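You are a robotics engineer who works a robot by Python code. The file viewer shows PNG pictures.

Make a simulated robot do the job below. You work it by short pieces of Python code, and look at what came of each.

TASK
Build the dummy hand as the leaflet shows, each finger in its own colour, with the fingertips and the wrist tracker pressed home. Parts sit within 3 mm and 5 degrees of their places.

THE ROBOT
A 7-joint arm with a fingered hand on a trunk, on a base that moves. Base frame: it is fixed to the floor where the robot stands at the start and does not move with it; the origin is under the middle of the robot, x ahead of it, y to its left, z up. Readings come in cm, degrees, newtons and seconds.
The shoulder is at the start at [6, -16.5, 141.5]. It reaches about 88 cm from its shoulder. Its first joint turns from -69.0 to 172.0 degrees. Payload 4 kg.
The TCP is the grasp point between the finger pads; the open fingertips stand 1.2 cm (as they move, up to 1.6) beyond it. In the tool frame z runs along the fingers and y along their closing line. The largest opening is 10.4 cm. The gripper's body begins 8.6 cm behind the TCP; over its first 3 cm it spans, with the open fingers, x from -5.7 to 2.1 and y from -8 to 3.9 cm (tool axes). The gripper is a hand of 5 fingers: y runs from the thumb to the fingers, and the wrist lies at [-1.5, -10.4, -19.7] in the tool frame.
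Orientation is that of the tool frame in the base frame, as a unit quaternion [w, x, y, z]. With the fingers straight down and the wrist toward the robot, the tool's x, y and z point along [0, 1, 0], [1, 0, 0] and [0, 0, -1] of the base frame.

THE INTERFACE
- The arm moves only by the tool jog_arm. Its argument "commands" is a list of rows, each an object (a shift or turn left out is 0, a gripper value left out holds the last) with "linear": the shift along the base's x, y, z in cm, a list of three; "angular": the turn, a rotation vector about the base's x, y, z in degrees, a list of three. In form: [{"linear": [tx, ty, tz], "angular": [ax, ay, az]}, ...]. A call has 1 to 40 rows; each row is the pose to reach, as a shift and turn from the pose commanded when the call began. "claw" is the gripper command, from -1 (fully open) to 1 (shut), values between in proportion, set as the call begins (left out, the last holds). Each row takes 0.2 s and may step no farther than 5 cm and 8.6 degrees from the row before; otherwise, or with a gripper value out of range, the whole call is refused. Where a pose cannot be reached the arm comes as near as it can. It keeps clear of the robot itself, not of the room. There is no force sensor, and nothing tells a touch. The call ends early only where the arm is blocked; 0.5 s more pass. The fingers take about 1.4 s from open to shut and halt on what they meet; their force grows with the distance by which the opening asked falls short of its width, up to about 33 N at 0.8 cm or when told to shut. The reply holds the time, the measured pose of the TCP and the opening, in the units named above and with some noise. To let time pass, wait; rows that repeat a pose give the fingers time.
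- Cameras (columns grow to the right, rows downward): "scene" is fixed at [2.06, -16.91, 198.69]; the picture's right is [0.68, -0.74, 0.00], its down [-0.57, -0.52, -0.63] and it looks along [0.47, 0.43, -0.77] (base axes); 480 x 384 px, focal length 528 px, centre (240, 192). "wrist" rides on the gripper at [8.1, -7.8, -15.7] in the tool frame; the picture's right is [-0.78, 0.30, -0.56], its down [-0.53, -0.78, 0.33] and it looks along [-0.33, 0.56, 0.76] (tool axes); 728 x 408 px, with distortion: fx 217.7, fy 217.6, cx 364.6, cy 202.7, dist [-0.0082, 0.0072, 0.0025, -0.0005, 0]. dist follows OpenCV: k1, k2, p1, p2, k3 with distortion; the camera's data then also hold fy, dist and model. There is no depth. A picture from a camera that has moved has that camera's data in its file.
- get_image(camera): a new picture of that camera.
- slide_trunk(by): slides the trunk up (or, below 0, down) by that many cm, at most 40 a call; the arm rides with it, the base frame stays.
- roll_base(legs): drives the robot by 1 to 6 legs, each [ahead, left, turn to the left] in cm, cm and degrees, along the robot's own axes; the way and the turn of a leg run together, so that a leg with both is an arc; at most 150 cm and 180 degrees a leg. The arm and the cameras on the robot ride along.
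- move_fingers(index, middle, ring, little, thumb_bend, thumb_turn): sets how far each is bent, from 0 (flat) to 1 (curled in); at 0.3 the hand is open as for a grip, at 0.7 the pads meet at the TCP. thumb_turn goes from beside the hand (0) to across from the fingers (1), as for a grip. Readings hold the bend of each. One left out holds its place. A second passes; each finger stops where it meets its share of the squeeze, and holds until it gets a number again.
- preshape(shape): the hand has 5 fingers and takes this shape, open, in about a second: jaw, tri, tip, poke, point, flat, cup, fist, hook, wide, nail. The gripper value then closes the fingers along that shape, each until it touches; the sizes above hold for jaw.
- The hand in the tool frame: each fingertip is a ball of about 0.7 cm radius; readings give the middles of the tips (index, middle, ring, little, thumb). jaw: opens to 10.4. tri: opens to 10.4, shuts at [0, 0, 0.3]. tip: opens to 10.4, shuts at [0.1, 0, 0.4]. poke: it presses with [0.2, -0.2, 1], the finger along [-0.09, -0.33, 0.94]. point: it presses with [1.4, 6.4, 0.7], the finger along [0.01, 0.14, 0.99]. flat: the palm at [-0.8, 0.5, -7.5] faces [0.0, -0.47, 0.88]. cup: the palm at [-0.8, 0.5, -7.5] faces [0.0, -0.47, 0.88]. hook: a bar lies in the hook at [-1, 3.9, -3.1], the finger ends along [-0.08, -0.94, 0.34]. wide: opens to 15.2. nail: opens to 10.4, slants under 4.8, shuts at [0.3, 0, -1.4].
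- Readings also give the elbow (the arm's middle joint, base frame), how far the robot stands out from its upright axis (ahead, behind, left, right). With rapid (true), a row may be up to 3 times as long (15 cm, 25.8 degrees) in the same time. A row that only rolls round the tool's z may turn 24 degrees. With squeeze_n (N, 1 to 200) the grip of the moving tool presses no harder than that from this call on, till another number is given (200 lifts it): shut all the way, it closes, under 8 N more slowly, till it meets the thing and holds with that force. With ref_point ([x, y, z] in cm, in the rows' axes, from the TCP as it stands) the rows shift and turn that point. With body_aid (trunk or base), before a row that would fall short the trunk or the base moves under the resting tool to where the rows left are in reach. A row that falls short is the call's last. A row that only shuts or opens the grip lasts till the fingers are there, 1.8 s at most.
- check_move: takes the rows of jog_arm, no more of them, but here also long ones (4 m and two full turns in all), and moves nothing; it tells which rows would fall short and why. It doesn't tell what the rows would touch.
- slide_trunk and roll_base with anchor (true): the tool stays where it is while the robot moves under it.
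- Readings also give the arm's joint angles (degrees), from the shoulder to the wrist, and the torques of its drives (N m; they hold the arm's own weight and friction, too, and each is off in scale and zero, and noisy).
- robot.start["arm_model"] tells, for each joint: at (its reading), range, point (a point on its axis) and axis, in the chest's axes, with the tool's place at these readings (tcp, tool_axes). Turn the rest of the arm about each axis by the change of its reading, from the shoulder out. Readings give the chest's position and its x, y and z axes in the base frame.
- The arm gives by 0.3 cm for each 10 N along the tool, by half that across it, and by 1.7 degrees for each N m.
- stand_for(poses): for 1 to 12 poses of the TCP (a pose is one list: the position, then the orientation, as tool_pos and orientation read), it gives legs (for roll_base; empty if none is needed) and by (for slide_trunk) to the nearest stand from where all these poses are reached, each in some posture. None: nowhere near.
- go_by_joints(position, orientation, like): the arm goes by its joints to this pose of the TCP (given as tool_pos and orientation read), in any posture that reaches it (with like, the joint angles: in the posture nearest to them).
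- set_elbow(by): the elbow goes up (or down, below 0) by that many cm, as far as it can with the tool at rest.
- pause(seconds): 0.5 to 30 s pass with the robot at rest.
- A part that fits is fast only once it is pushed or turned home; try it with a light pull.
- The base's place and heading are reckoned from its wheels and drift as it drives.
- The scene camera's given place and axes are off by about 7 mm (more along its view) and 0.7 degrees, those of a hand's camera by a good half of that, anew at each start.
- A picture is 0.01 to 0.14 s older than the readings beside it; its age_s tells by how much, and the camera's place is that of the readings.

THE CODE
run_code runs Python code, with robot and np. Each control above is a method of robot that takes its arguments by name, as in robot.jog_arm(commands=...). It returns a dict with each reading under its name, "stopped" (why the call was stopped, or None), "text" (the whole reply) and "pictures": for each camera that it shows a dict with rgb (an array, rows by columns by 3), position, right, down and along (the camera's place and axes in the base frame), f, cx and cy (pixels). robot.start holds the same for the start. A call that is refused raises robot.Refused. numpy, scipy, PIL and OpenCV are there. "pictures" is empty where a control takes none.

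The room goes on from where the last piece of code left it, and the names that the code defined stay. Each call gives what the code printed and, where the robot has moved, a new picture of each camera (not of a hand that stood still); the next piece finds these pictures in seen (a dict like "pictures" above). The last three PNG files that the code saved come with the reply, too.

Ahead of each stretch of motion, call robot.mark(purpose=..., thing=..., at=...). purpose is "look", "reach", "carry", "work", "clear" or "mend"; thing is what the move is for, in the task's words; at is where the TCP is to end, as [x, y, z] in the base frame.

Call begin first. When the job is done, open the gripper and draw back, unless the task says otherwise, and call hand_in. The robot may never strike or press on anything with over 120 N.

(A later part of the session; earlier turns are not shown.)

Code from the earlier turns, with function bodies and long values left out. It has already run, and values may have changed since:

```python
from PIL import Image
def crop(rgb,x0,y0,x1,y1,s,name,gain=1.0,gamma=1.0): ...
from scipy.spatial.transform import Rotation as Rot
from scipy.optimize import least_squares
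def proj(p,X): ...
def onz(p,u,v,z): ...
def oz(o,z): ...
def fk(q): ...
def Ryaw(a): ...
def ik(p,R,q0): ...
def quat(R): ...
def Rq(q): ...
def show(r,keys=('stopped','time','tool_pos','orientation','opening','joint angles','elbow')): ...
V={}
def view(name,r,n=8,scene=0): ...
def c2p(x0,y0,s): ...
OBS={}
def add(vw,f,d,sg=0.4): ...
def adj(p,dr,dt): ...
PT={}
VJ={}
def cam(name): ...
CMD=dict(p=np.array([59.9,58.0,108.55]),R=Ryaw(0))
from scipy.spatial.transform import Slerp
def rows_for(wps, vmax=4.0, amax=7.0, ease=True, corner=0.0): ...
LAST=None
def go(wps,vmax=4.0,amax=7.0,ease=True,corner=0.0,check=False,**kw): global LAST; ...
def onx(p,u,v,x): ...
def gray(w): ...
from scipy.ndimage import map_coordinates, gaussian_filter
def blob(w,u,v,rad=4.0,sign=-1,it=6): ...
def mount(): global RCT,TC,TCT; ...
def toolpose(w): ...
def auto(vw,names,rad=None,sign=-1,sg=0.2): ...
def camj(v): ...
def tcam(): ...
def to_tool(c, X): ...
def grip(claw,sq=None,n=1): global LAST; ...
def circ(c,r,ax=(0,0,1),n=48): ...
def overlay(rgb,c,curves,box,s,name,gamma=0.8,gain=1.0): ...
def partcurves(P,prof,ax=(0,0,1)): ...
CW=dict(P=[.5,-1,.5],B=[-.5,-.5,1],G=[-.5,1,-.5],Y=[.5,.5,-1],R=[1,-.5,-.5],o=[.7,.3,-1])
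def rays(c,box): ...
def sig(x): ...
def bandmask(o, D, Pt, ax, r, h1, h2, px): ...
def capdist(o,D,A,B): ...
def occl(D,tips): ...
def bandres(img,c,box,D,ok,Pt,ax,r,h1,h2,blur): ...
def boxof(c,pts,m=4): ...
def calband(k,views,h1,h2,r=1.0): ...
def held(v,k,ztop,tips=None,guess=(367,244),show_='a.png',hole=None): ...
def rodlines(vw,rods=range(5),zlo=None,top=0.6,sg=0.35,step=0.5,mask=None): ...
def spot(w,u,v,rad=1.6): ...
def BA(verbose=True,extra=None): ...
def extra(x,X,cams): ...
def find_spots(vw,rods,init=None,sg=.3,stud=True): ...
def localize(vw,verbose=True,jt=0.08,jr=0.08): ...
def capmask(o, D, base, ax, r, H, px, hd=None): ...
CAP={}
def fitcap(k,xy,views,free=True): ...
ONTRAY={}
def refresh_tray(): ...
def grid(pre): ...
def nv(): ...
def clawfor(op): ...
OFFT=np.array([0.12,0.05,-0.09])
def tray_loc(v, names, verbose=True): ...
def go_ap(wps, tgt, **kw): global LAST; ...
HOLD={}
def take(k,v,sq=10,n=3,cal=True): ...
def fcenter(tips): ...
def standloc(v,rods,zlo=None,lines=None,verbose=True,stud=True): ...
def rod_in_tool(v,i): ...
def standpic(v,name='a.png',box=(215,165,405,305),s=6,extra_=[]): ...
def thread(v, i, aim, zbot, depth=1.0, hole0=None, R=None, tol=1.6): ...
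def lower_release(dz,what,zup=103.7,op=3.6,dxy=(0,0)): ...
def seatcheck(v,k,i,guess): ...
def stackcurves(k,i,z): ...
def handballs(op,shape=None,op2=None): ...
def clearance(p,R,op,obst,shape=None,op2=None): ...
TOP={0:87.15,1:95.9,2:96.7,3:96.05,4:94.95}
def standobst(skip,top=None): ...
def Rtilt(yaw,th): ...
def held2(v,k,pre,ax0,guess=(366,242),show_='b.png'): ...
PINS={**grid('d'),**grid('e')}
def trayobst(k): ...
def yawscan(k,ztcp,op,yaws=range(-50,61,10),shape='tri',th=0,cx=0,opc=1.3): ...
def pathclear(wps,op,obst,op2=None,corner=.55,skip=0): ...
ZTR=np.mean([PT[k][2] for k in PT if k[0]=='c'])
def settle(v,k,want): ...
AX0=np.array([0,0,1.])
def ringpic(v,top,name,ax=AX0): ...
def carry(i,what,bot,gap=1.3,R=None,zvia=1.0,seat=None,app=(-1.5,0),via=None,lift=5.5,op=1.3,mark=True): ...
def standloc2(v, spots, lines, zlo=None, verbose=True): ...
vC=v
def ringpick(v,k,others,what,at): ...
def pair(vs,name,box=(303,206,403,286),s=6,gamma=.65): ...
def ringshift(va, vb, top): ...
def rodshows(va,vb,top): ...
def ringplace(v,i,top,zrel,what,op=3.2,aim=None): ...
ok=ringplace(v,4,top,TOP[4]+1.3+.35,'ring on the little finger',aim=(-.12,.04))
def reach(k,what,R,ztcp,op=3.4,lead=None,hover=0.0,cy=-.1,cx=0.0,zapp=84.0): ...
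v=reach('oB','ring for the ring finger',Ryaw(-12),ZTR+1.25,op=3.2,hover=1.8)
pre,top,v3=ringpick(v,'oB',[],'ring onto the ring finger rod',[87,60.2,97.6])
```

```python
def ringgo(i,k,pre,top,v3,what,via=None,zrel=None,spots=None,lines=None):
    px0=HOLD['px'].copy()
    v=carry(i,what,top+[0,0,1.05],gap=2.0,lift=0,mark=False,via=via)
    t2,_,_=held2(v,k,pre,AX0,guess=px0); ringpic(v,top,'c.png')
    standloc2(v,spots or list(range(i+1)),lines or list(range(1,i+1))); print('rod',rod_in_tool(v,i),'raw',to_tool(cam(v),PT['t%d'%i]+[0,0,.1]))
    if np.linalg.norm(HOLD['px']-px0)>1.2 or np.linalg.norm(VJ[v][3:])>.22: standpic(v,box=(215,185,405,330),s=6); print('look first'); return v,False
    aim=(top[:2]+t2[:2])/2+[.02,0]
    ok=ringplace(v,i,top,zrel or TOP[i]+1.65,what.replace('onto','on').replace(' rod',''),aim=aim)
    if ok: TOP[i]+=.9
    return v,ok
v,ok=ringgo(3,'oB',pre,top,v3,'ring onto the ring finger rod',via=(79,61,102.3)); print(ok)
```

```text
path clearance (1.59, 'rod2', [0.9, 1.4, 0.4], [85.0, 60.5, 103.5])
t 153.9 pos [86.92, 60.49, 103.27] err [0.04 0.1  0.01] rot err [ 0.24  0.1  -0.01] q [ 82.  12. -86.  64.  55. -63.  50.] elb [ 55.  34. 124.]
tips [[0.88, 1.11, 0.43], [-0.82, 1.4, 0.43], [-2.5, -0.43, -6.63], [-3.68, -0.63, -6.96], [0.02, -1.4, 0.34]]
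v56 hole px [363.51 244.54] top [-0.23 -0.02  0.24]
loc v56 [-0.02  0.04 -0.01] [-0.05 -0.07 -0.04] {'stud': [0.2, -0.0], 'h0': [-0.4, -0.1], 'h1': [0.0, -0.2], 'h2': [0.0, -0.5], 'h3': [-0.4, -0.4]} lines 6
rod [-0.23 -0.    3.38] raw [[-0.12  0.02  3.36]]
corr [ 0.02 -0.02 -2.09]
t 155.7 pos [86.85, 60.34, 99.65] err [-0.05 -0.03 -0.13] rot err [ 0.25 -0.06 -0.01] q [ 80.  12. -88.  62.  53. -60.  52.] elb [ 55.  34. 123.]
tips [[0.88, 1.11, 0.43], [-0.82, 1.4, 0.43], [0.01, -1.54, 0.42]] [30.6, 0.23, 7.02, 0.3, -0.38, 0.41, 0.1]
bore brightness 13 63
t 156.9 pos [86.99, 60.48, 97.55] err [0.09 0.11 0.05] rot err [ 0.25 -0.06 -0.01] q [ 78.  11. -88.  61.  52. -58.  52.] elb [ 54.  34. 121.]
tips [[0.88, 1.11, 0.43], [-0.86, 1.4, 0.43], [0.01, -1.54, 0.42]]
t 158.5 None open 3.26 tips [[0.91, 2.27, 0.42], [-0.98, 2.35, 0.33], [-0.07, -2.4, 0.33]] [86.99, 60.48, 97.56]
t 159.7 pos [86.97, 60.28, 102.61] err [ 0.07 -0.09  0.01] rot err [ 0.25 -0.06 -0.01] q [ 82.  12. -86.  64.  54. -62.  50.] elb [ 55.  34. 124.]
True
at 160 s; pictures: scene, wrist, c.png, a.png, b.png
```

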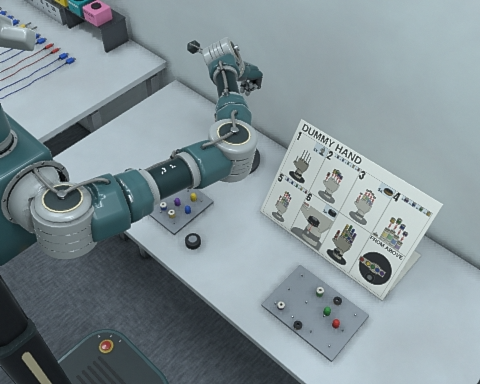

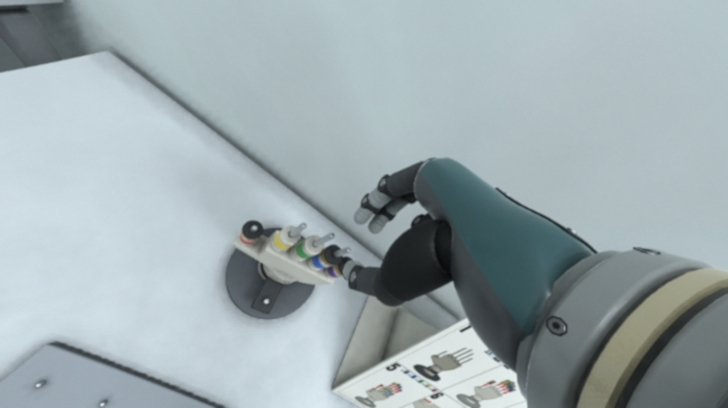

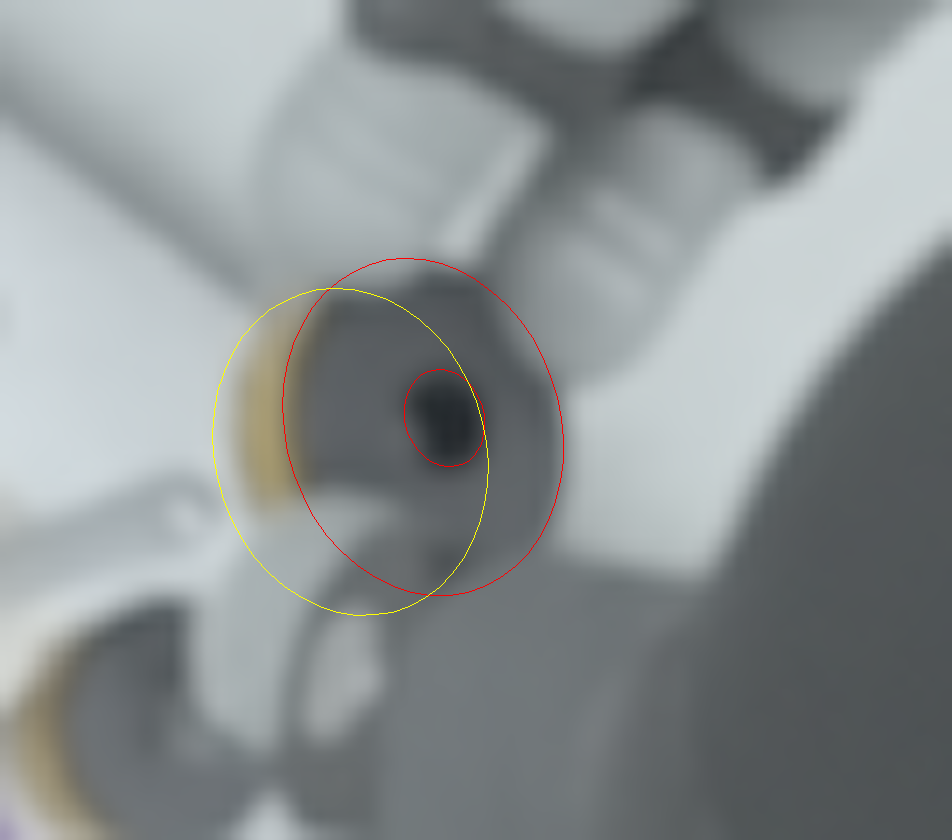

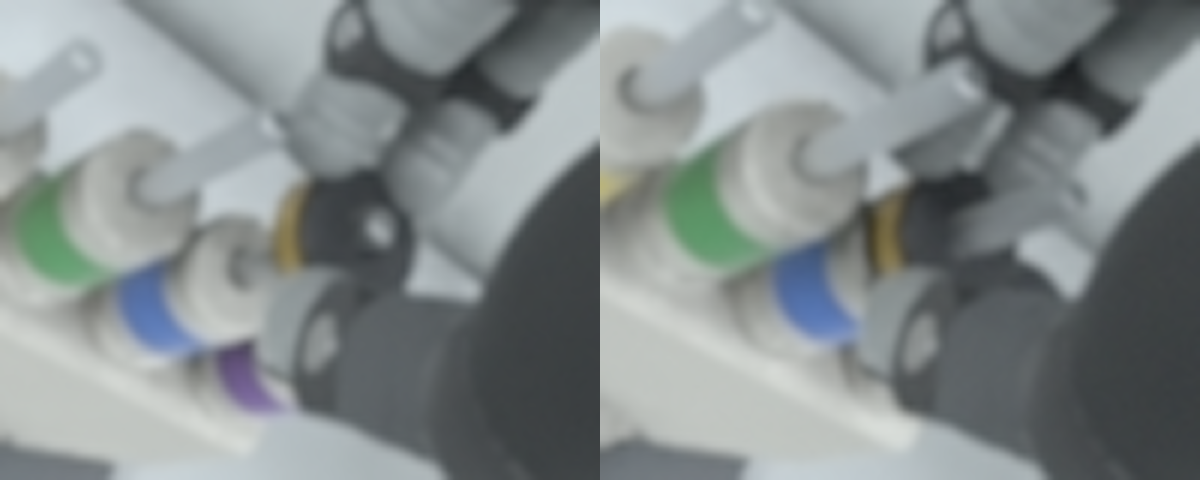

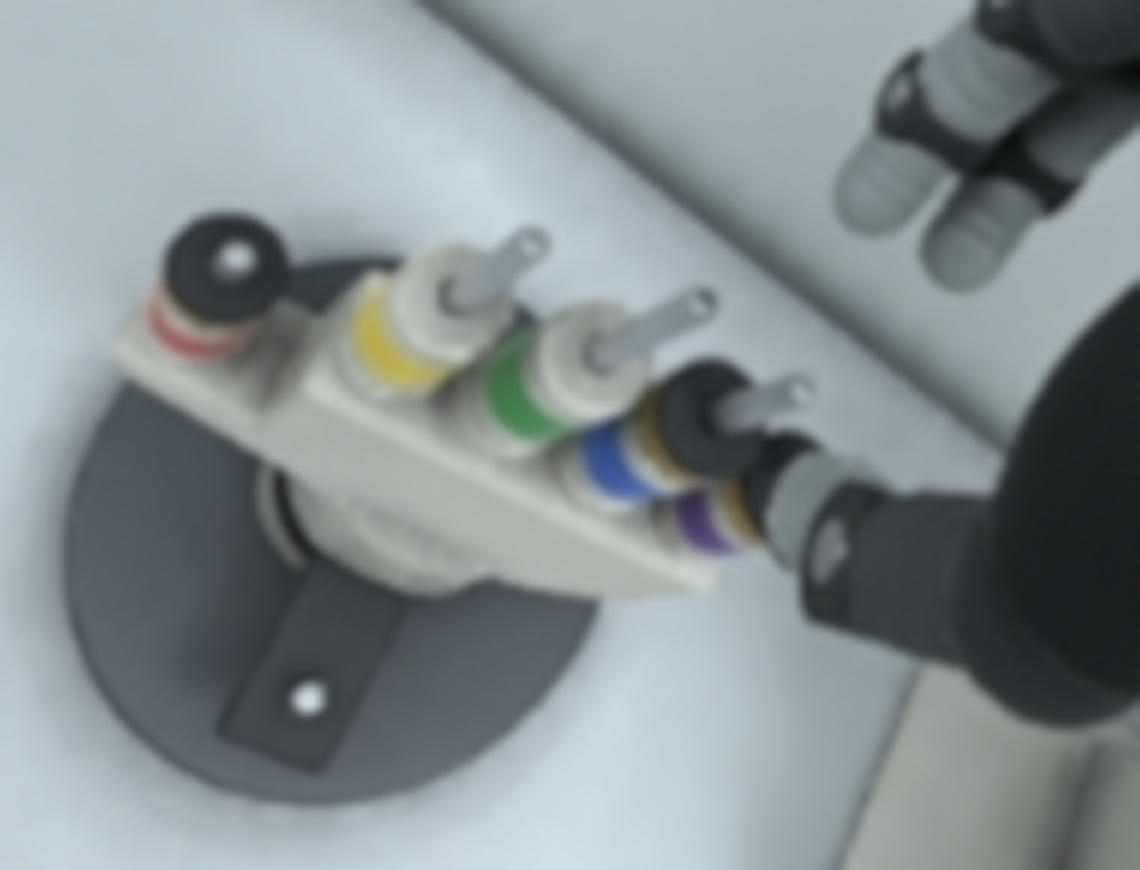

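```python
v=reach('oE','ring for the middle finger',Ryaw(-8),ZTR+1.2,op=3.2,hover=1.8)
tray_loc(v,['oE','Pm'])
pre,top,v3=ringpick(v,'oE',['Pm'],'ring onto the middle finger rod',[86.7,62.6,98.3])
```

```text
path clearance (1.38, 'rod3', [0.9, 2.3, 0.4], [84.5, 58.6, 102.5]) (2.25, 'e02', [-0.9, 2.3, 0.4], [55.9, 11.2, 80.0])
t 164.6 pos [56.12, 11.21, 79.97] err [ 0.18 -0.03 -0.01] rot err [ 0.16 -0.01  0.3 ] q [ 46.  84. -97.  99.   8. -20.  89.] elb [ 26.   5. 124.]
loc v60 [ 0.   -0.02 -0.02] [ 0.06 -0.02  0.02] {'oE': [-0.1, 0.2], 'Pm': [0.2, -0.2]} lines 0
now [ 0.11 -0.11  2.01] move [-0.01  0.11 -1.87]
t 165.7 pos [56.06, 11.51, 78.14] err [0.13 0.16 0.03] rot err [ 0.24 -0.1   0.3 ] q [ 43.  82. -96.  96.   2. -19.  95.] elb [ 26.   6. 123.]
tips [[0.91, 2.27, 0.42], [-0.98, 2.35, 0.33], [-2.62, -0.74, -5.52], [-3.71, -0.76, -6.22], [-0.07, -2.4, 0.33]]
loc v61 [-0.    0.03 -0.03] [-0.13 -0.05 -0.02] {'oE': [-0.2, 0.2], 'Pm': [0.0, -0.2]} lines 0
pre [-0.08 -0.13  0.2 ]
t 167.4 None open 1.28 tips [[0.89, 1.11, 0.41], [-0.82, 1.17, 0.36], [-0.02, -1.8, 0.3]] [55.89, 11.32, 78.28]
t 169.0 pos [56.07, 11.27, 83.19] err [ 0.14 -0.08  0.08] rot err [ 0.16 -0.01  0.13] q [ 49.  88. -96. 103.  18. -21.  80.] elb [ 24.   5. 126.]
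[[0.89, 1.11, 0.41], [-0.82, 1.17, 0.36], [-0.02, -1.8, 0.3]] [-0.01 -0.21  1.59] 1.27
v62 hole px [361.87 244.28] top [-0.05 -0.1   0.2 ]
at 169 s; pictures: scene, wrist, a.png, b.png
```

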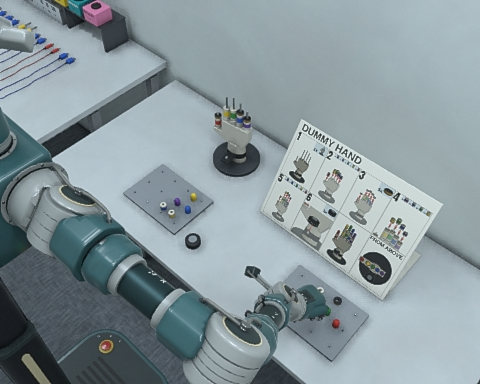

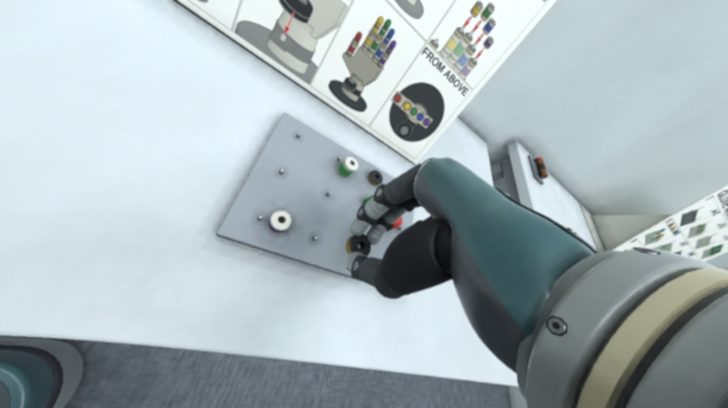

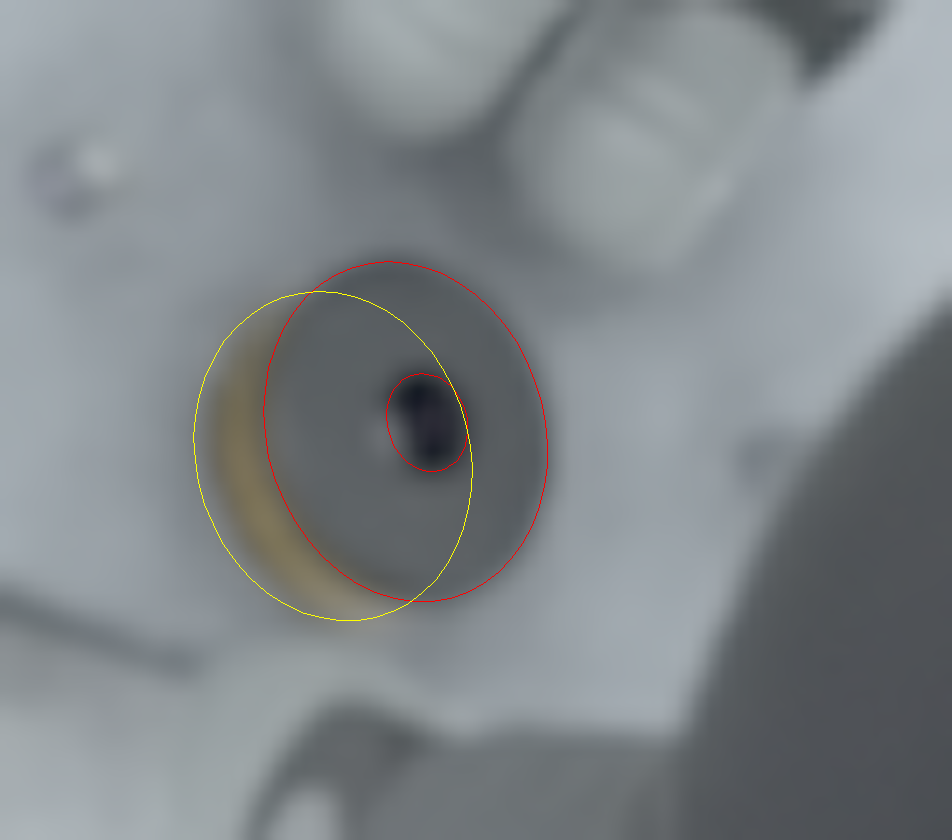

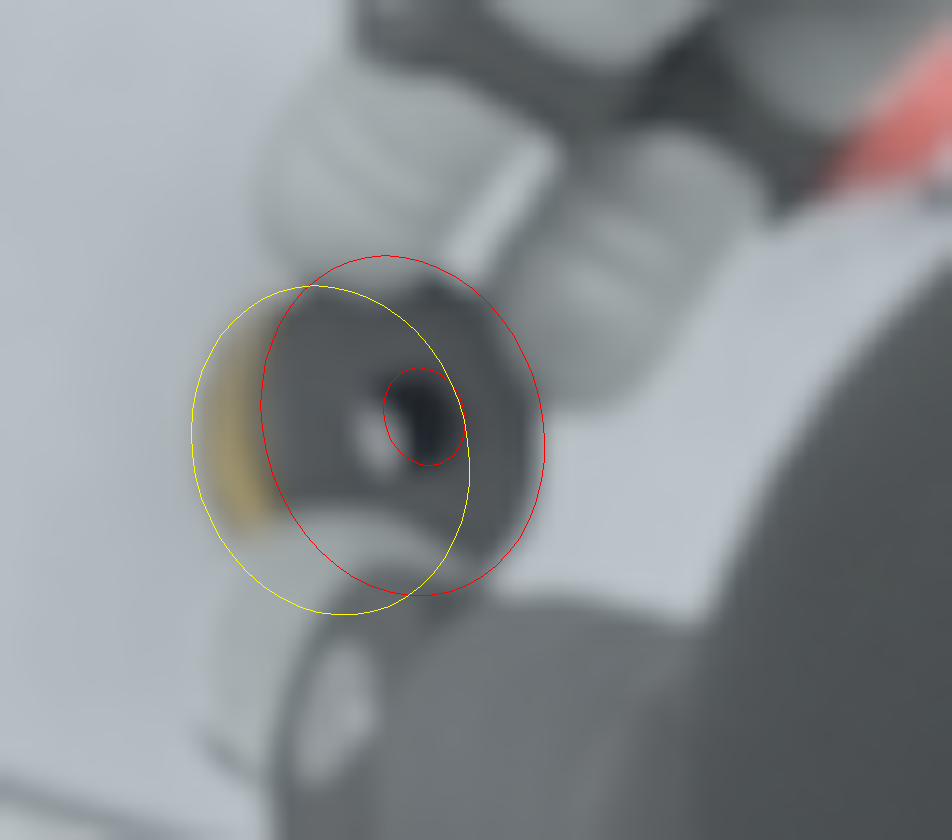

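```python
def ringgo(i,k,pre,top,v3,what,via=None,zrel=None,spots=None,lines=None,bias=(.02,0)):
    px0=HOLD['px'].copy()
    v=carry(i,what,top+[bias[0],bias[1],1.05],gap=2.0,lift=0,mark=False,via=via)
    t2,_,_=held2(v,k,pre,AX0,guess=px0); ringpic(v,top,'c.png')
    standloc2(v,spots or list(range(i+1)),lines or list(range(1,i+1))); print('rod',rod_in_tool(v,i),'raw',to_tool(cam(v),PT['t%d'%i]+[0,0,.1]))
    if np.linalg.norm(HOLD['px']-px0)>1.2 or np.linalg.norm(VJ[v][3:])>.22: standpic(v,box=(215,185,405,330),s=6); print('look first'); return v,False
    aim=(top[:2]+t2[:2])/2+bias
    ok=ringplace(v,i,top,zrel or TOP[i]+1.65,what.replace('onto','on').replace(' rod',''),aim=aim)
    if ok: TOP[i]+=.9
    return v,ok
v,ok=ringgo(2,'oE',pre,top,v3,'ring onto the middle finger rod',bias=(.05,-.06)); print(ok)
```

```text
path clearance (2.23, 'rod2', [0.0, -1.5, 0.3], [86.7, 62.6, 104.1])
t 173.7 pos [86.81, 62.76, 103.95] err [ 0.11  0.18 -0.14] rot err [-0.01  0.16 -0.01] q [ 81.   9. -82.  61.  52. -66.  50.] elb [ 55.  36. 124.]
tips [[0.81, 1.0, 0.38], [-0.82, 1.17, 0.36], [-2.53, -0.43, -6.58], [-3.83, -0.45, -6.98], [-0.09, -1.68, 0.2]]
v63 hole px [362.31 245.03] top [-0.11 -0.14  0.2 ]
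loc v63 [-0.03 -0.01  0.01] [ 0.01 -0.09  0.05] {'stud': [0.1, 0.0], 'h0': [-0.1, 0.2], 'h1': [0.5, -0.1], 'h2': [-0.5, -0.1]} lines 0
rod [-0.16 -0.14  3.35] raw [[-0.13 -0.03  3.34]]
corr [ 0.06 -0.12 -2.09]
t 175.9 pos [86.81, 62.58, 100.6] err [0.05 0.12 0.  ] rot err [-0.01  0.16 -0.01] q [ 78.   9. -83.  60.  50. -63.  50.] elb [ 55.  36. 121.]
tips [[0.91, 0.98, 0.36], [-0.98, 1.11, 0.28], [0.1, -1.78, 0.29]] [31.19, 1.08, 6.8, 0.16, -0.53, -0.01, 0.03]
bore brightness 18 105
t 177.0 pos [86.92, 62.53, 98.34] err [0.16 0.07 0.09] rot err [ 0.15  0.17 -0.01] q [ 76.   8. -83.  59.  48. -61.  50.] elb [ 55.  36. 120.]
tips [[0.91, 0.98, 0.36], [-0.93, 1.07, 0.39], [-0.01, -1.67, 0.35]]
t 178.7 None open 3.15 tips [[0.95, 2.28, 0.38], [-0.93, 2.29, 0.41], [0.0, -2.41, 0.33]] [86.84, 62.46, 98.19]
t 179.6 pos [86.86, 62.41, 102.67] err [ 0.1  -0.05  0.07] rot err [-0.01  0.16 -0.01] q [ 80.   9. -83.  61.  52. -64.  50.] elb [ 55.  36. 123.]
True
at 180 s; pictures: scene, wrist, c.png, a.png, b.png
```

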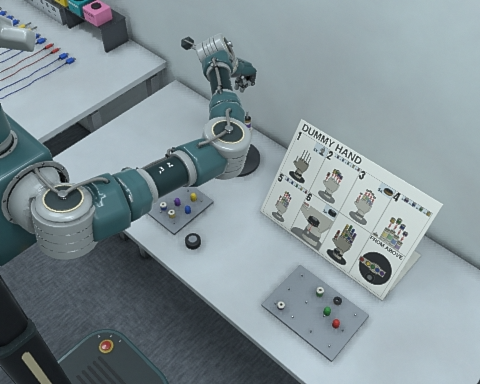

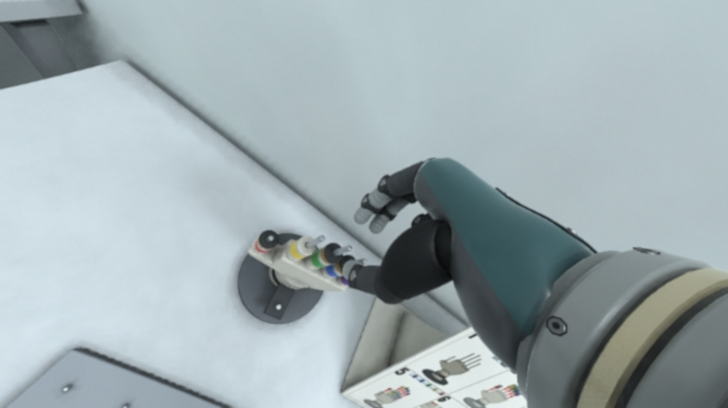

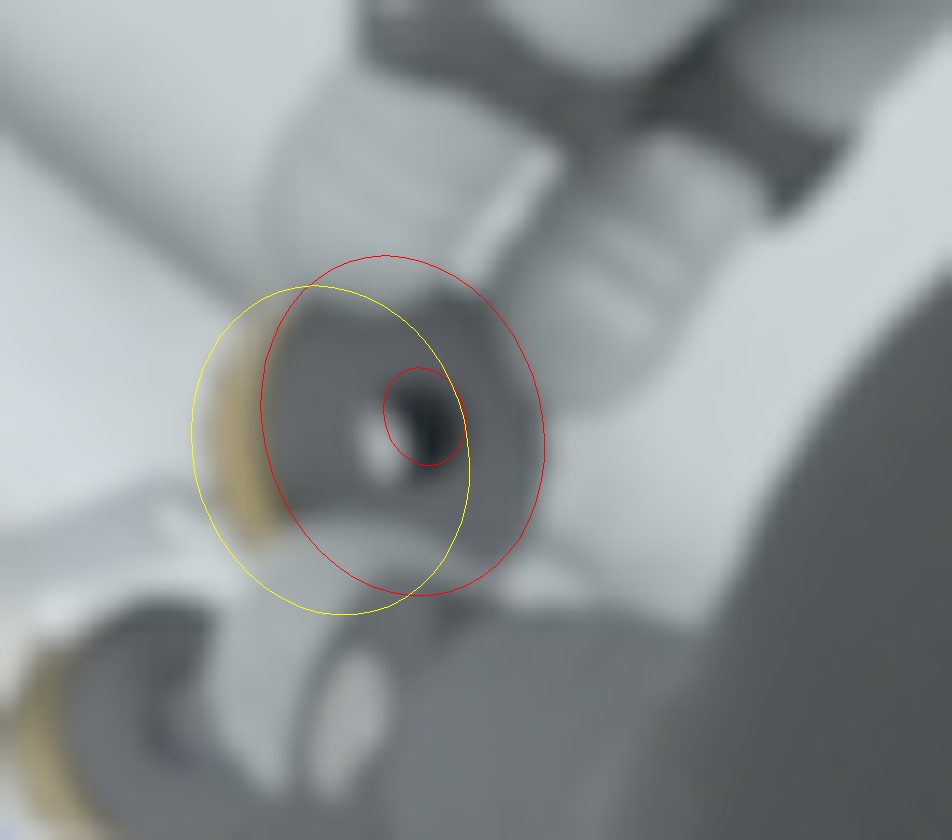

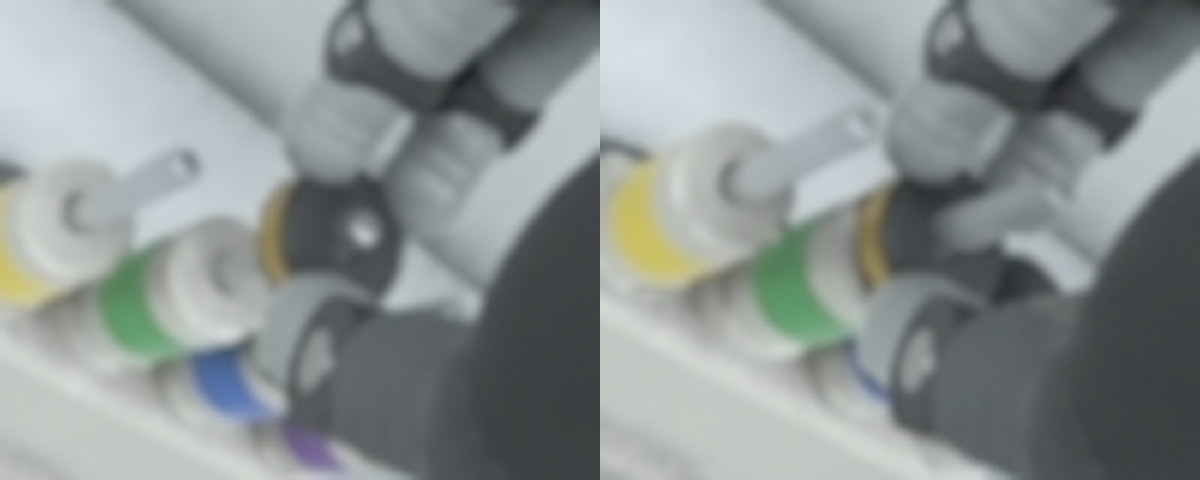

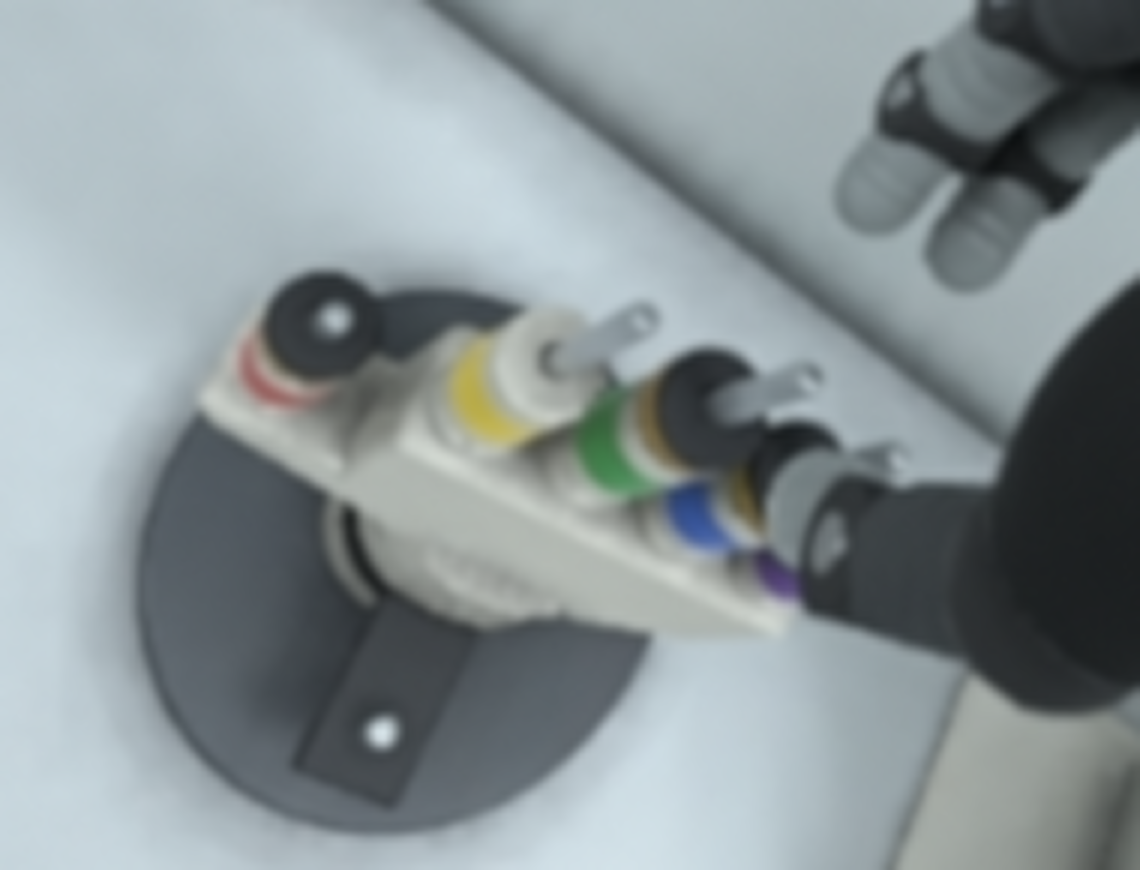

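```python
def discmask(o,D,C,ax,r,px):
    ca=D@ax; t=((C-o)@ax)/ca; q=o+D*t[...,None]-C; dist=np.linalg.norm(q,axis=-1); qn=q/np.maximum(dist,1e-6)[...,None]
    k=np.abs(ca)/np.sqrt(ca**2+((D*qn).sum(-1))**2); return sig((r-dist)*k/(0.3*px))
def fitring(P0,views,cams=None):
    data=[]
    for j,v in enumerate(views):
        c=camj(v); box=boxof(c,np.r_[circ(P0-[0,0,.2],1.05),circ(P0-[0,0,1.05],1.05)],4); D=rays(c,box); g=gray(V[v])[box[1]:box[3],box[0]:box[2]]
        ok=discmask(c['position'],D,P0,np.array([0,0,1.]),.5,.05)<.5; data.append((c,D,g,ok))
    def f(x):
        res=[]
        for c,D,g,ok in data:
            C=np.array([x[0],x[1],P0[2]-.2]); px=np.linalg.norm(C-c['position'])/c['f']
            m=discmask(c['position'],D,C,np.array([0,0,1.]),x[2],px); b=bandmask(c['position'],D,C,np.array([0,0,-1.]),x[2],0,.8,px)
            m=gaussian_filter(m,1.); b=gaussian_filter(b,1.); H,W=m.shape; U,Vv=np.meshgrid(np.linspace(-1,1,W),np.linspace(-1,1,H))
            A=np.stack([m,b,U,Vv,np.ones_like(m)],-1)[ok]; res.append(A@np.linalg.lstsq(A,g[ok],rcond=None)[0]-g[ok])
        return np.concatenate(res)
    s=least_squares(f,[P0[0],P0[1],1.05],loss='soft_l1',f_scale=6,x_scale=.03); return s.x
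for v_ in ('v20','v26'): print('oD',fitring(PT['oD'],[v_]),PT['oD'],'oE',fitring(PT['oE'],[v_]),PT['oE'])
print('oB',fitring(PT['oB'],[vC]),PT['oB'])
xD=fitring(PT['oD'],['v20','v26']); PT['oD']=np.array([xD[0],xD[1],PT['oD'][2]]); refresh_tray()
for o in OBS.values(): o.pop('oD',None)
yawscan('oD',ZTR+1.2,3.1,yaws=range(-45,50,5),opc=1.4)
```

```text
oD [68.05  8.21  1.14] [68.06  8.23 77.98] oE [56.01 11.28  1.16] [55.96 11.3  78.  ]
oD [68.1   8.24  1.13] [68.06  8.23 77.98] oE [56.06 11.29  1.2 ] [55.96 11.3  78.  ]
oB [64.53 65.91  1.2 ] [64.43 65.84 78.  ]
oD tri [(-45, 0.42, 'e22'), (-40, 0.42, 'e22'), (-35, 0.42, 'e22'), (-30, 0.42, 'e22'), (-25, 0.43, 'e22'), (-20, 0.21, 'Gt'), (-15, -0.01, 'Gt'), (-10, -0.2, 'Gt'), (-5, -0.33, 'Gt'), (0, -0.4, 'Gt'), (5, -0.39, 'Gt'), (10, -0.31, 'Gt'), (15, -0.17, 'Gt'), (20, 0.02, 'Gt'), (25, 0.25, 'Gt'), (30, 0.45, 'e22'), (35, 0.45, 'e22'), (40, 0.45, 'e22'), (45, 0.45, 'e22')]
at 180 s; pictures: none, as the robot has not moved
```

```python
v=reach('oD','ring for the index finger',Ryaw(-32),ZTR+1.2,op=3.1,hover=1.8)
tray_loc(v,['Gm','Pm']); print(fitring(PT['oD'],[v]))
v=settle(v,'oD',(0,-.08,.15)); tray_loc(v,['Gm','Pm']); pre=to_tool(camj(v),PT['oD'])[0]; print('pre',pre)
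r=grip(1,10,3); del ONTRAY['oD']
robot.mark(purpose='carry',thing='ring onto the index rod',at=[86.3,64.9,98.3])
r=go([(CMD['p']+[0,0,1],None),(CMD['p']+[0,0,5],None)],vmax=1.2); v3=nv(); view(v3,r,n=8); print([r['fingertips'][j] for j in(0,1,4)],fcenter(r['fingertips']),r['opening'])
top,ax,bot=held2(v3,'oD',pre,AX0,guess=proj(tcam(),pre)[0]); ringpic(v,pre,'a.png'); ringpic(v3,top,'b.png')
```

```text
path clearance (0.6, 'rod2', [0.9, 2.2, 0.4], [84.4, 60.6, 102.5]) (1.13, 'Gt', [0.0, -2.6, -0.1], [68.1, 8.1, 80.0])
t 184.0 pos [68.12, 8.02, 79.79] err [ 0.06 -0.11 -0.19] rot err [ 0.41 -0.03  0.15] q [ 52.  68. -90.  80.  33. -36.  83.] elb [ 33.   8. 119.]
loc v67 [-0.   -0.01  0.  ] [ 0.03 -0.    0.01] {'Gm': [0.0, -0.0]} lines 0
[68.13  8.26  1.12]
now [ 0.16 -0.15  1.75] move [ 0.02  0.18 -1.6 ]
t 185.0 pos [68.05, 8.28, 78.32] err [-0.04 -0.03 -0.06] rot err [ 0.41 -0.03  0.15] q [ 50.  66. -90.  77.  31. -35.  84.] elb [ 34.   9. 118.]
tips [[0.94, 2.22, 0.45], [-0.97, 2.16, 0.39], [-2.45, -0.75, -5.49], [-3.67, -0.77, -6.19], [0.03, -2.25, 0.29]]
loc v68 [ 0.01  0.02 -0.  ] [-0.09  0.03 -0.02] {'Gm': [-0.1, 0.0]} lines 0
pre [-0.07  0.02  0.42]
t 186.8 None open 1.25 tips [[0.88, 1.32, 0.43], [-0.94, 1.32, 0.28], [0.05, -1.52, 0.28]] [68.05, 8.25, 78.32]
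t 188.5 pos [68.14, 8.27, 83.35] err [ 0.05 -0.04 -0.03] rot err [ 0.41 -0.03  0.15] q [ 54.  72. -88.  85.  36. -39.  79.] elb [ 32.   7. 121.]
[[0.91, 0.56, 0.45], [-0.86, 0.63, 0.36], [-0.06, -0.63, 0.35]] [0.01 0.3  0.93] 0.0
v69 hole px [366.58 244.38] top [-0.61  0.23  0.42]
at 188 s; pictures: scene, wrist, a.png, b.png
```

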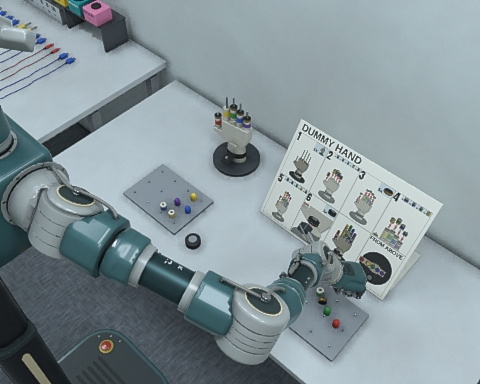

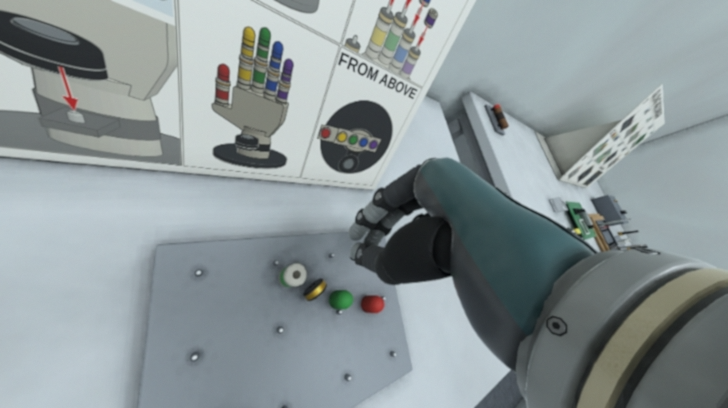

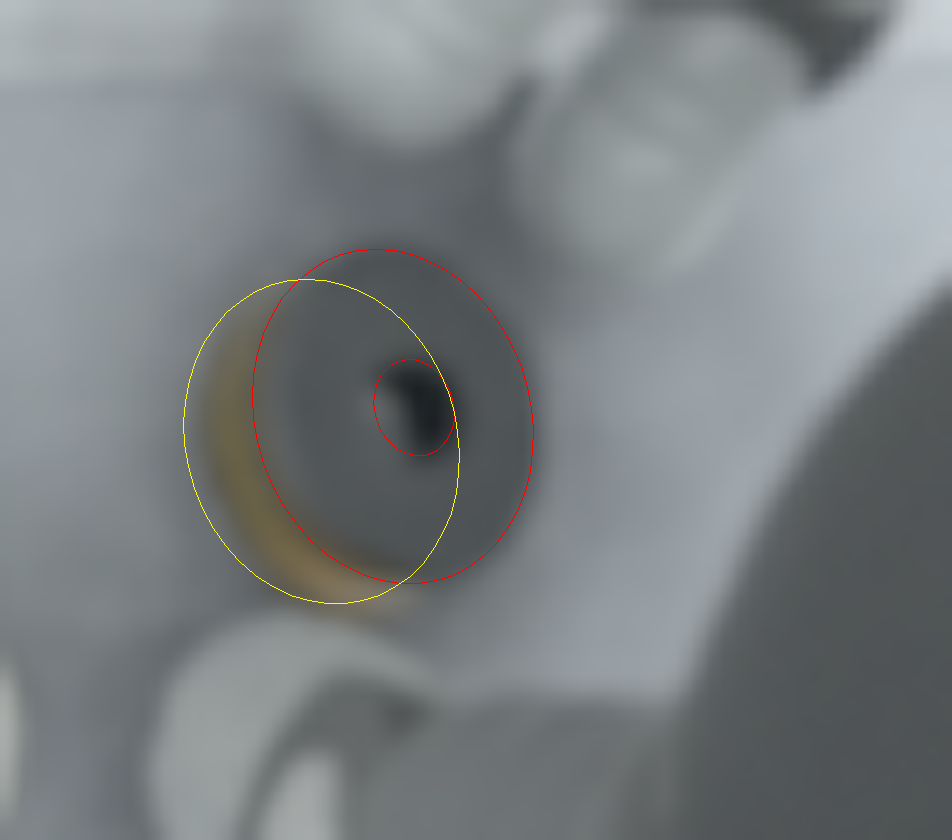

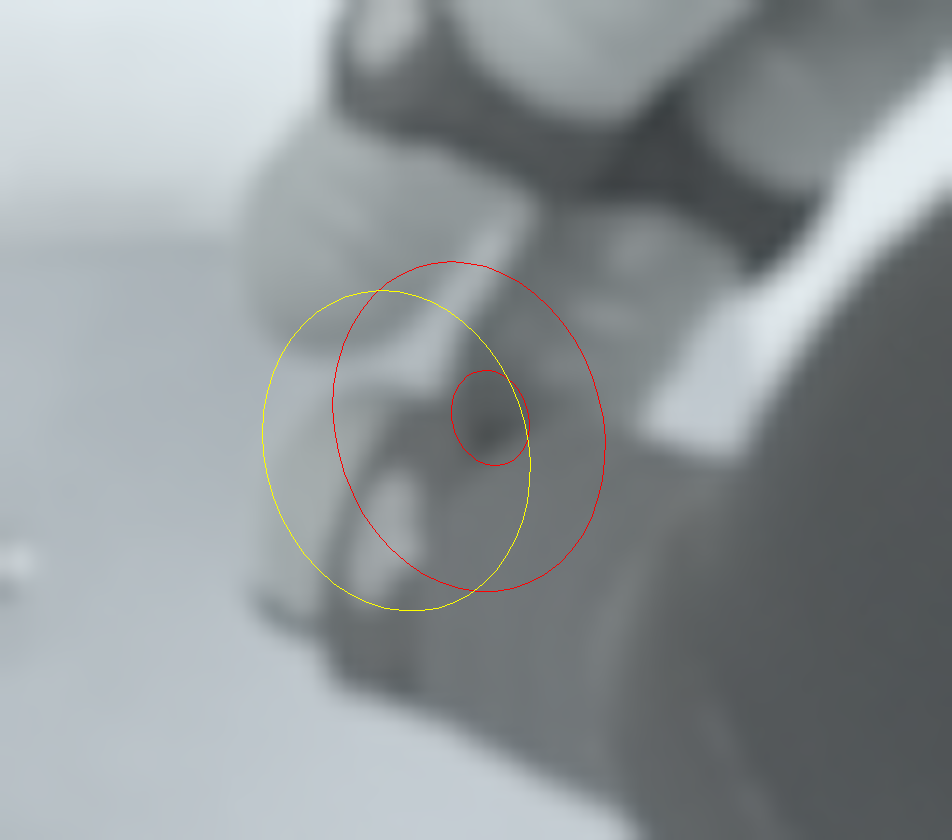

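```python
vm=nv(); view(vm,LAST,n=12,scene=12)
print(np.abs(V[vm]['rgb']-V[v3]['rgb'])[265:315,275:360].mean())
tray_loc(vm,['Gm'])
c=camj(vm)
cu=[(np.array([p]),'yellow') for k,p in PINS.items() if k[0]=='e']+[(circ([*CAP[k][:2],ZTR],.8),'red') for k in('Gt','Rt')]+[(circ([*PT['Gm'][:2],ZTR],.92),'red')]
overlay(V[vm]['rgb'],c,cu,(265,240,395,335),10,'a.png',gamma=.8)
crop(V[vm]['scene']['rgb'],295,275,355,335,16,'b.png')
```

```text
3.0143363
loc v70 [-0.01 -0.   -0.  ] [ 0.   -0.03  0.01] {'Gm': [0.0, -0.0]} lines 0
at 188 s; pictures: a.png, b.png
```

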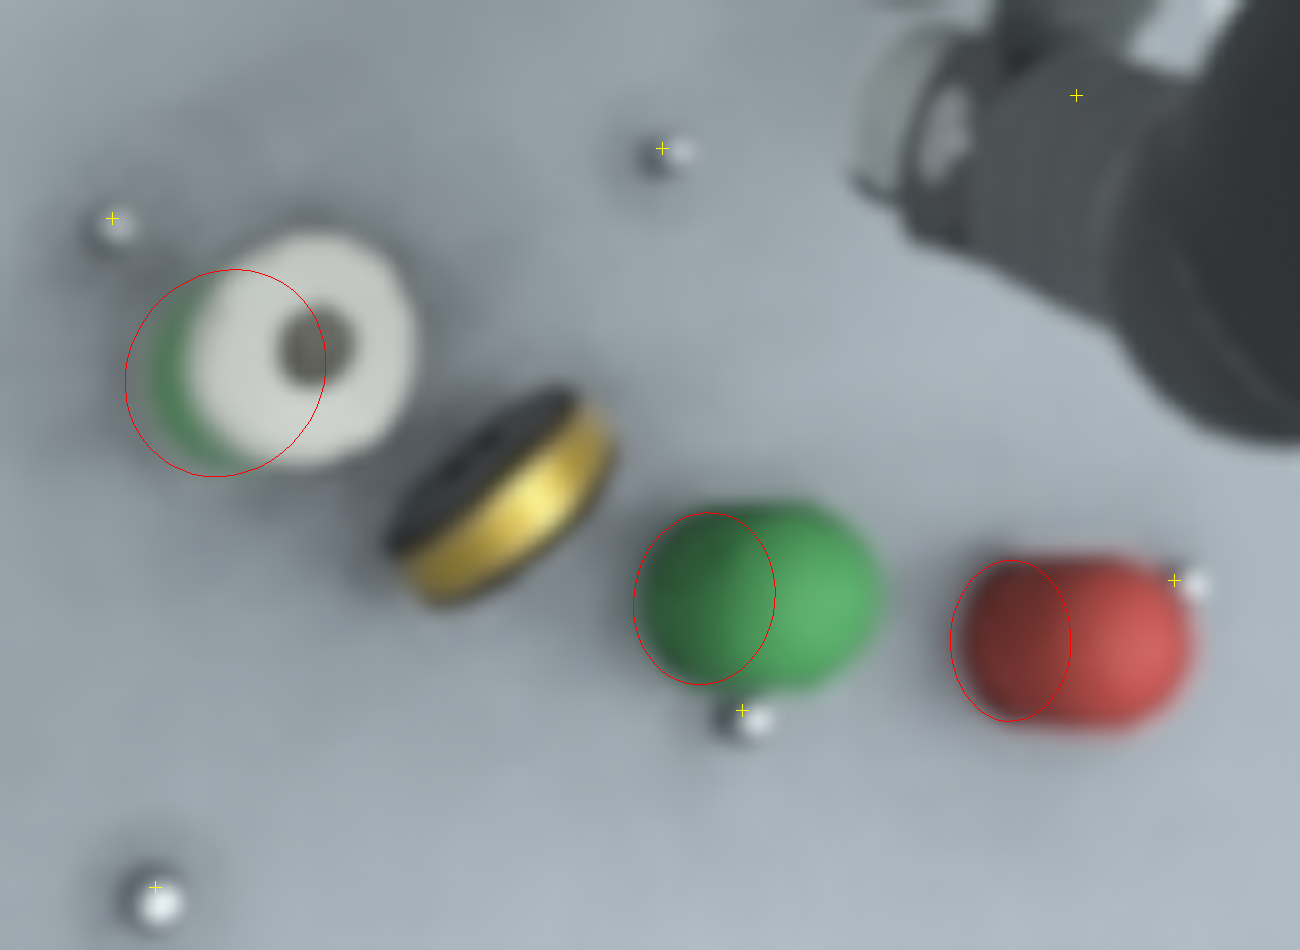

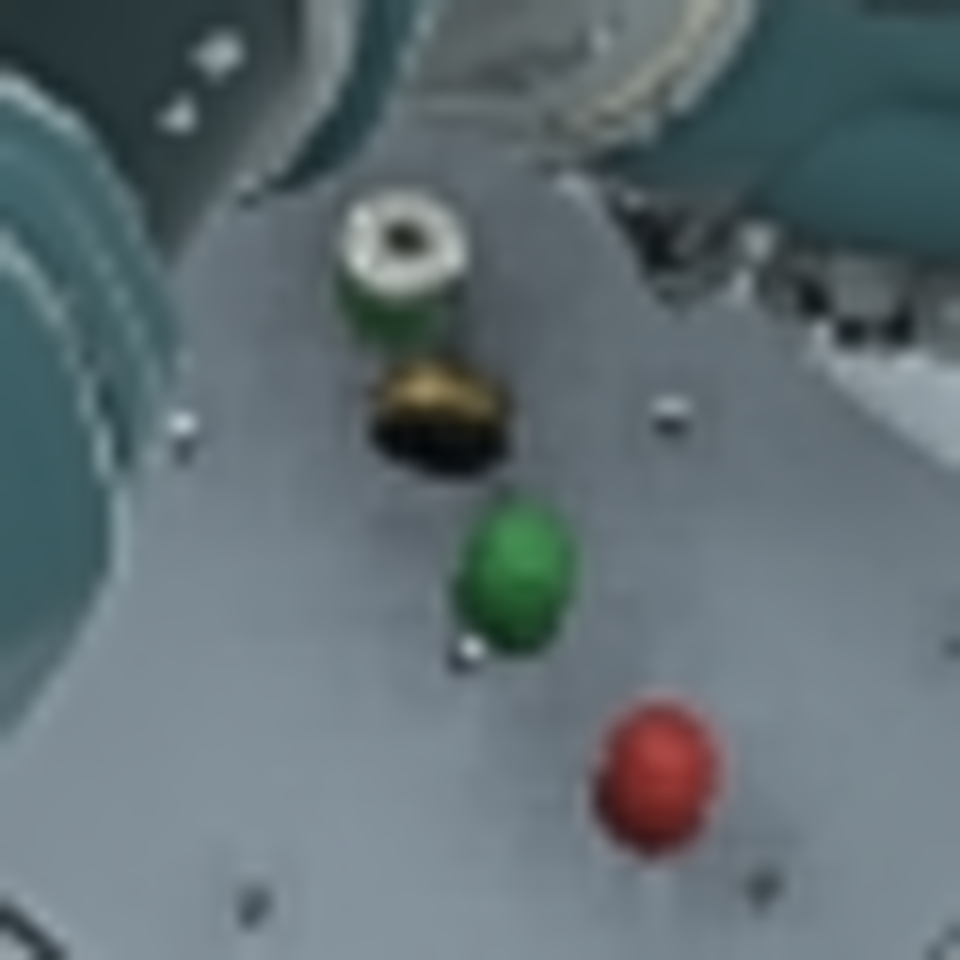

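```python
c=camj(vm); w=V[vm]
C0=onz(c,*c2p(265,240,10)(500,497),ZTR+1.05); print(C0)
box=(298,272,332,306); D=rays(c,box); img=(w['rgb']@np.array(CW['o']))[box[1]:box[3],box[0]:box[2]]
def rf(x):
    a=np.array([np.cos(x[2]),np.sin(x[2]),0]); C=np.array([x[0],x[1],ZTR+1.06])
    s=np.sign((C-c['position'])@a)   # bandmask wants the axis pointing away from the camera
    return bandres(img,c,box,D,np.ones(img.shape,bool),C,a*s,1.06,-x[3],x[3],1.4)[0]
s=least_squares(rf,[C0[0],C0[1],np.radians(70),.28],loss='soft_l1',f_scale=6,x_scale=.03); print(s.x,np.degrees(s.x[2]))
RC=np.array([s.x[0],s.x[1],ZTR+1.06]); RA=np.array([np.cos(s.x[2]),np.sin(s.x[2]),0])
cu=[(circ(RC+RA*h,rr,RA),col) for h,rr,col in[(.42,1.06,'red'),(-.42,1.06,'cyan'),(.6,.32,'red')]]
overlay(w['rgb'],c,cu,(295,268,335,308),24,'a.png',gamma=.55)
overlay(w['scene']['rgb'],cam('S'),cu,(312,288,334,312),36,'b.png',gamma=.6)
yawR=np.degrees(s.x[2])-90; print('yaw',yawR)
ob={k:o for k,o in trayobst('x').items()}
for dz in (0.0,.15):
    print([ (op,clearance(RC+[0,0,.35+dz]-Ryaw(yawR)@[0,-.1,0],Ryaw(yawR),op,ob)) for op in(3.4,3.0,2.5,1.5)])
# table height from the tray's lower edge and the table corner
for k in ('v2','v3','v9','v13'): print(k,proj(camj(k),[[99.7,103,76.3]]))
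crop(V['v40']['rgb'],265,150,375,360,6,'c.png')
```

```text
[65.   10.71 77.94]
[65.01 10.83  0.5   0.29] 28.41686639989257
yaw -61.58313360010743
[(3.4, (0.28, 'Gt', [-0.9, 2.4, 0.4])), (3.0, (0.19, 'Gt', [-0.9, 2.2, 0.4])), (2.5, (0.11, 'Gt', [-0.9, 2.0, 0.4])), (1.5, (0.06, 'Gt', [-0.9, 1.7, 0.2]))]
[(3.4, (0.28, 'Gt', [-0.9, 2.4, 0.4])), (3.0, (0.19, 'Gt', [-0.9, 2.2, 0.4])), (2.5, (0.11, 'Gt', [-0.9, 2.0, 0.4])), (1.5, (0.06, 'Gt', [-0.9, 1.7, 0.2]))]
v2 [[190.61  72.02]]
v3 [[187.33  25.9 ]]
v9 [[113.88   8.4 ]]
v13 [[91.92 49.05]]
at 188 s; pictures: a.png, b.png, c.png
```

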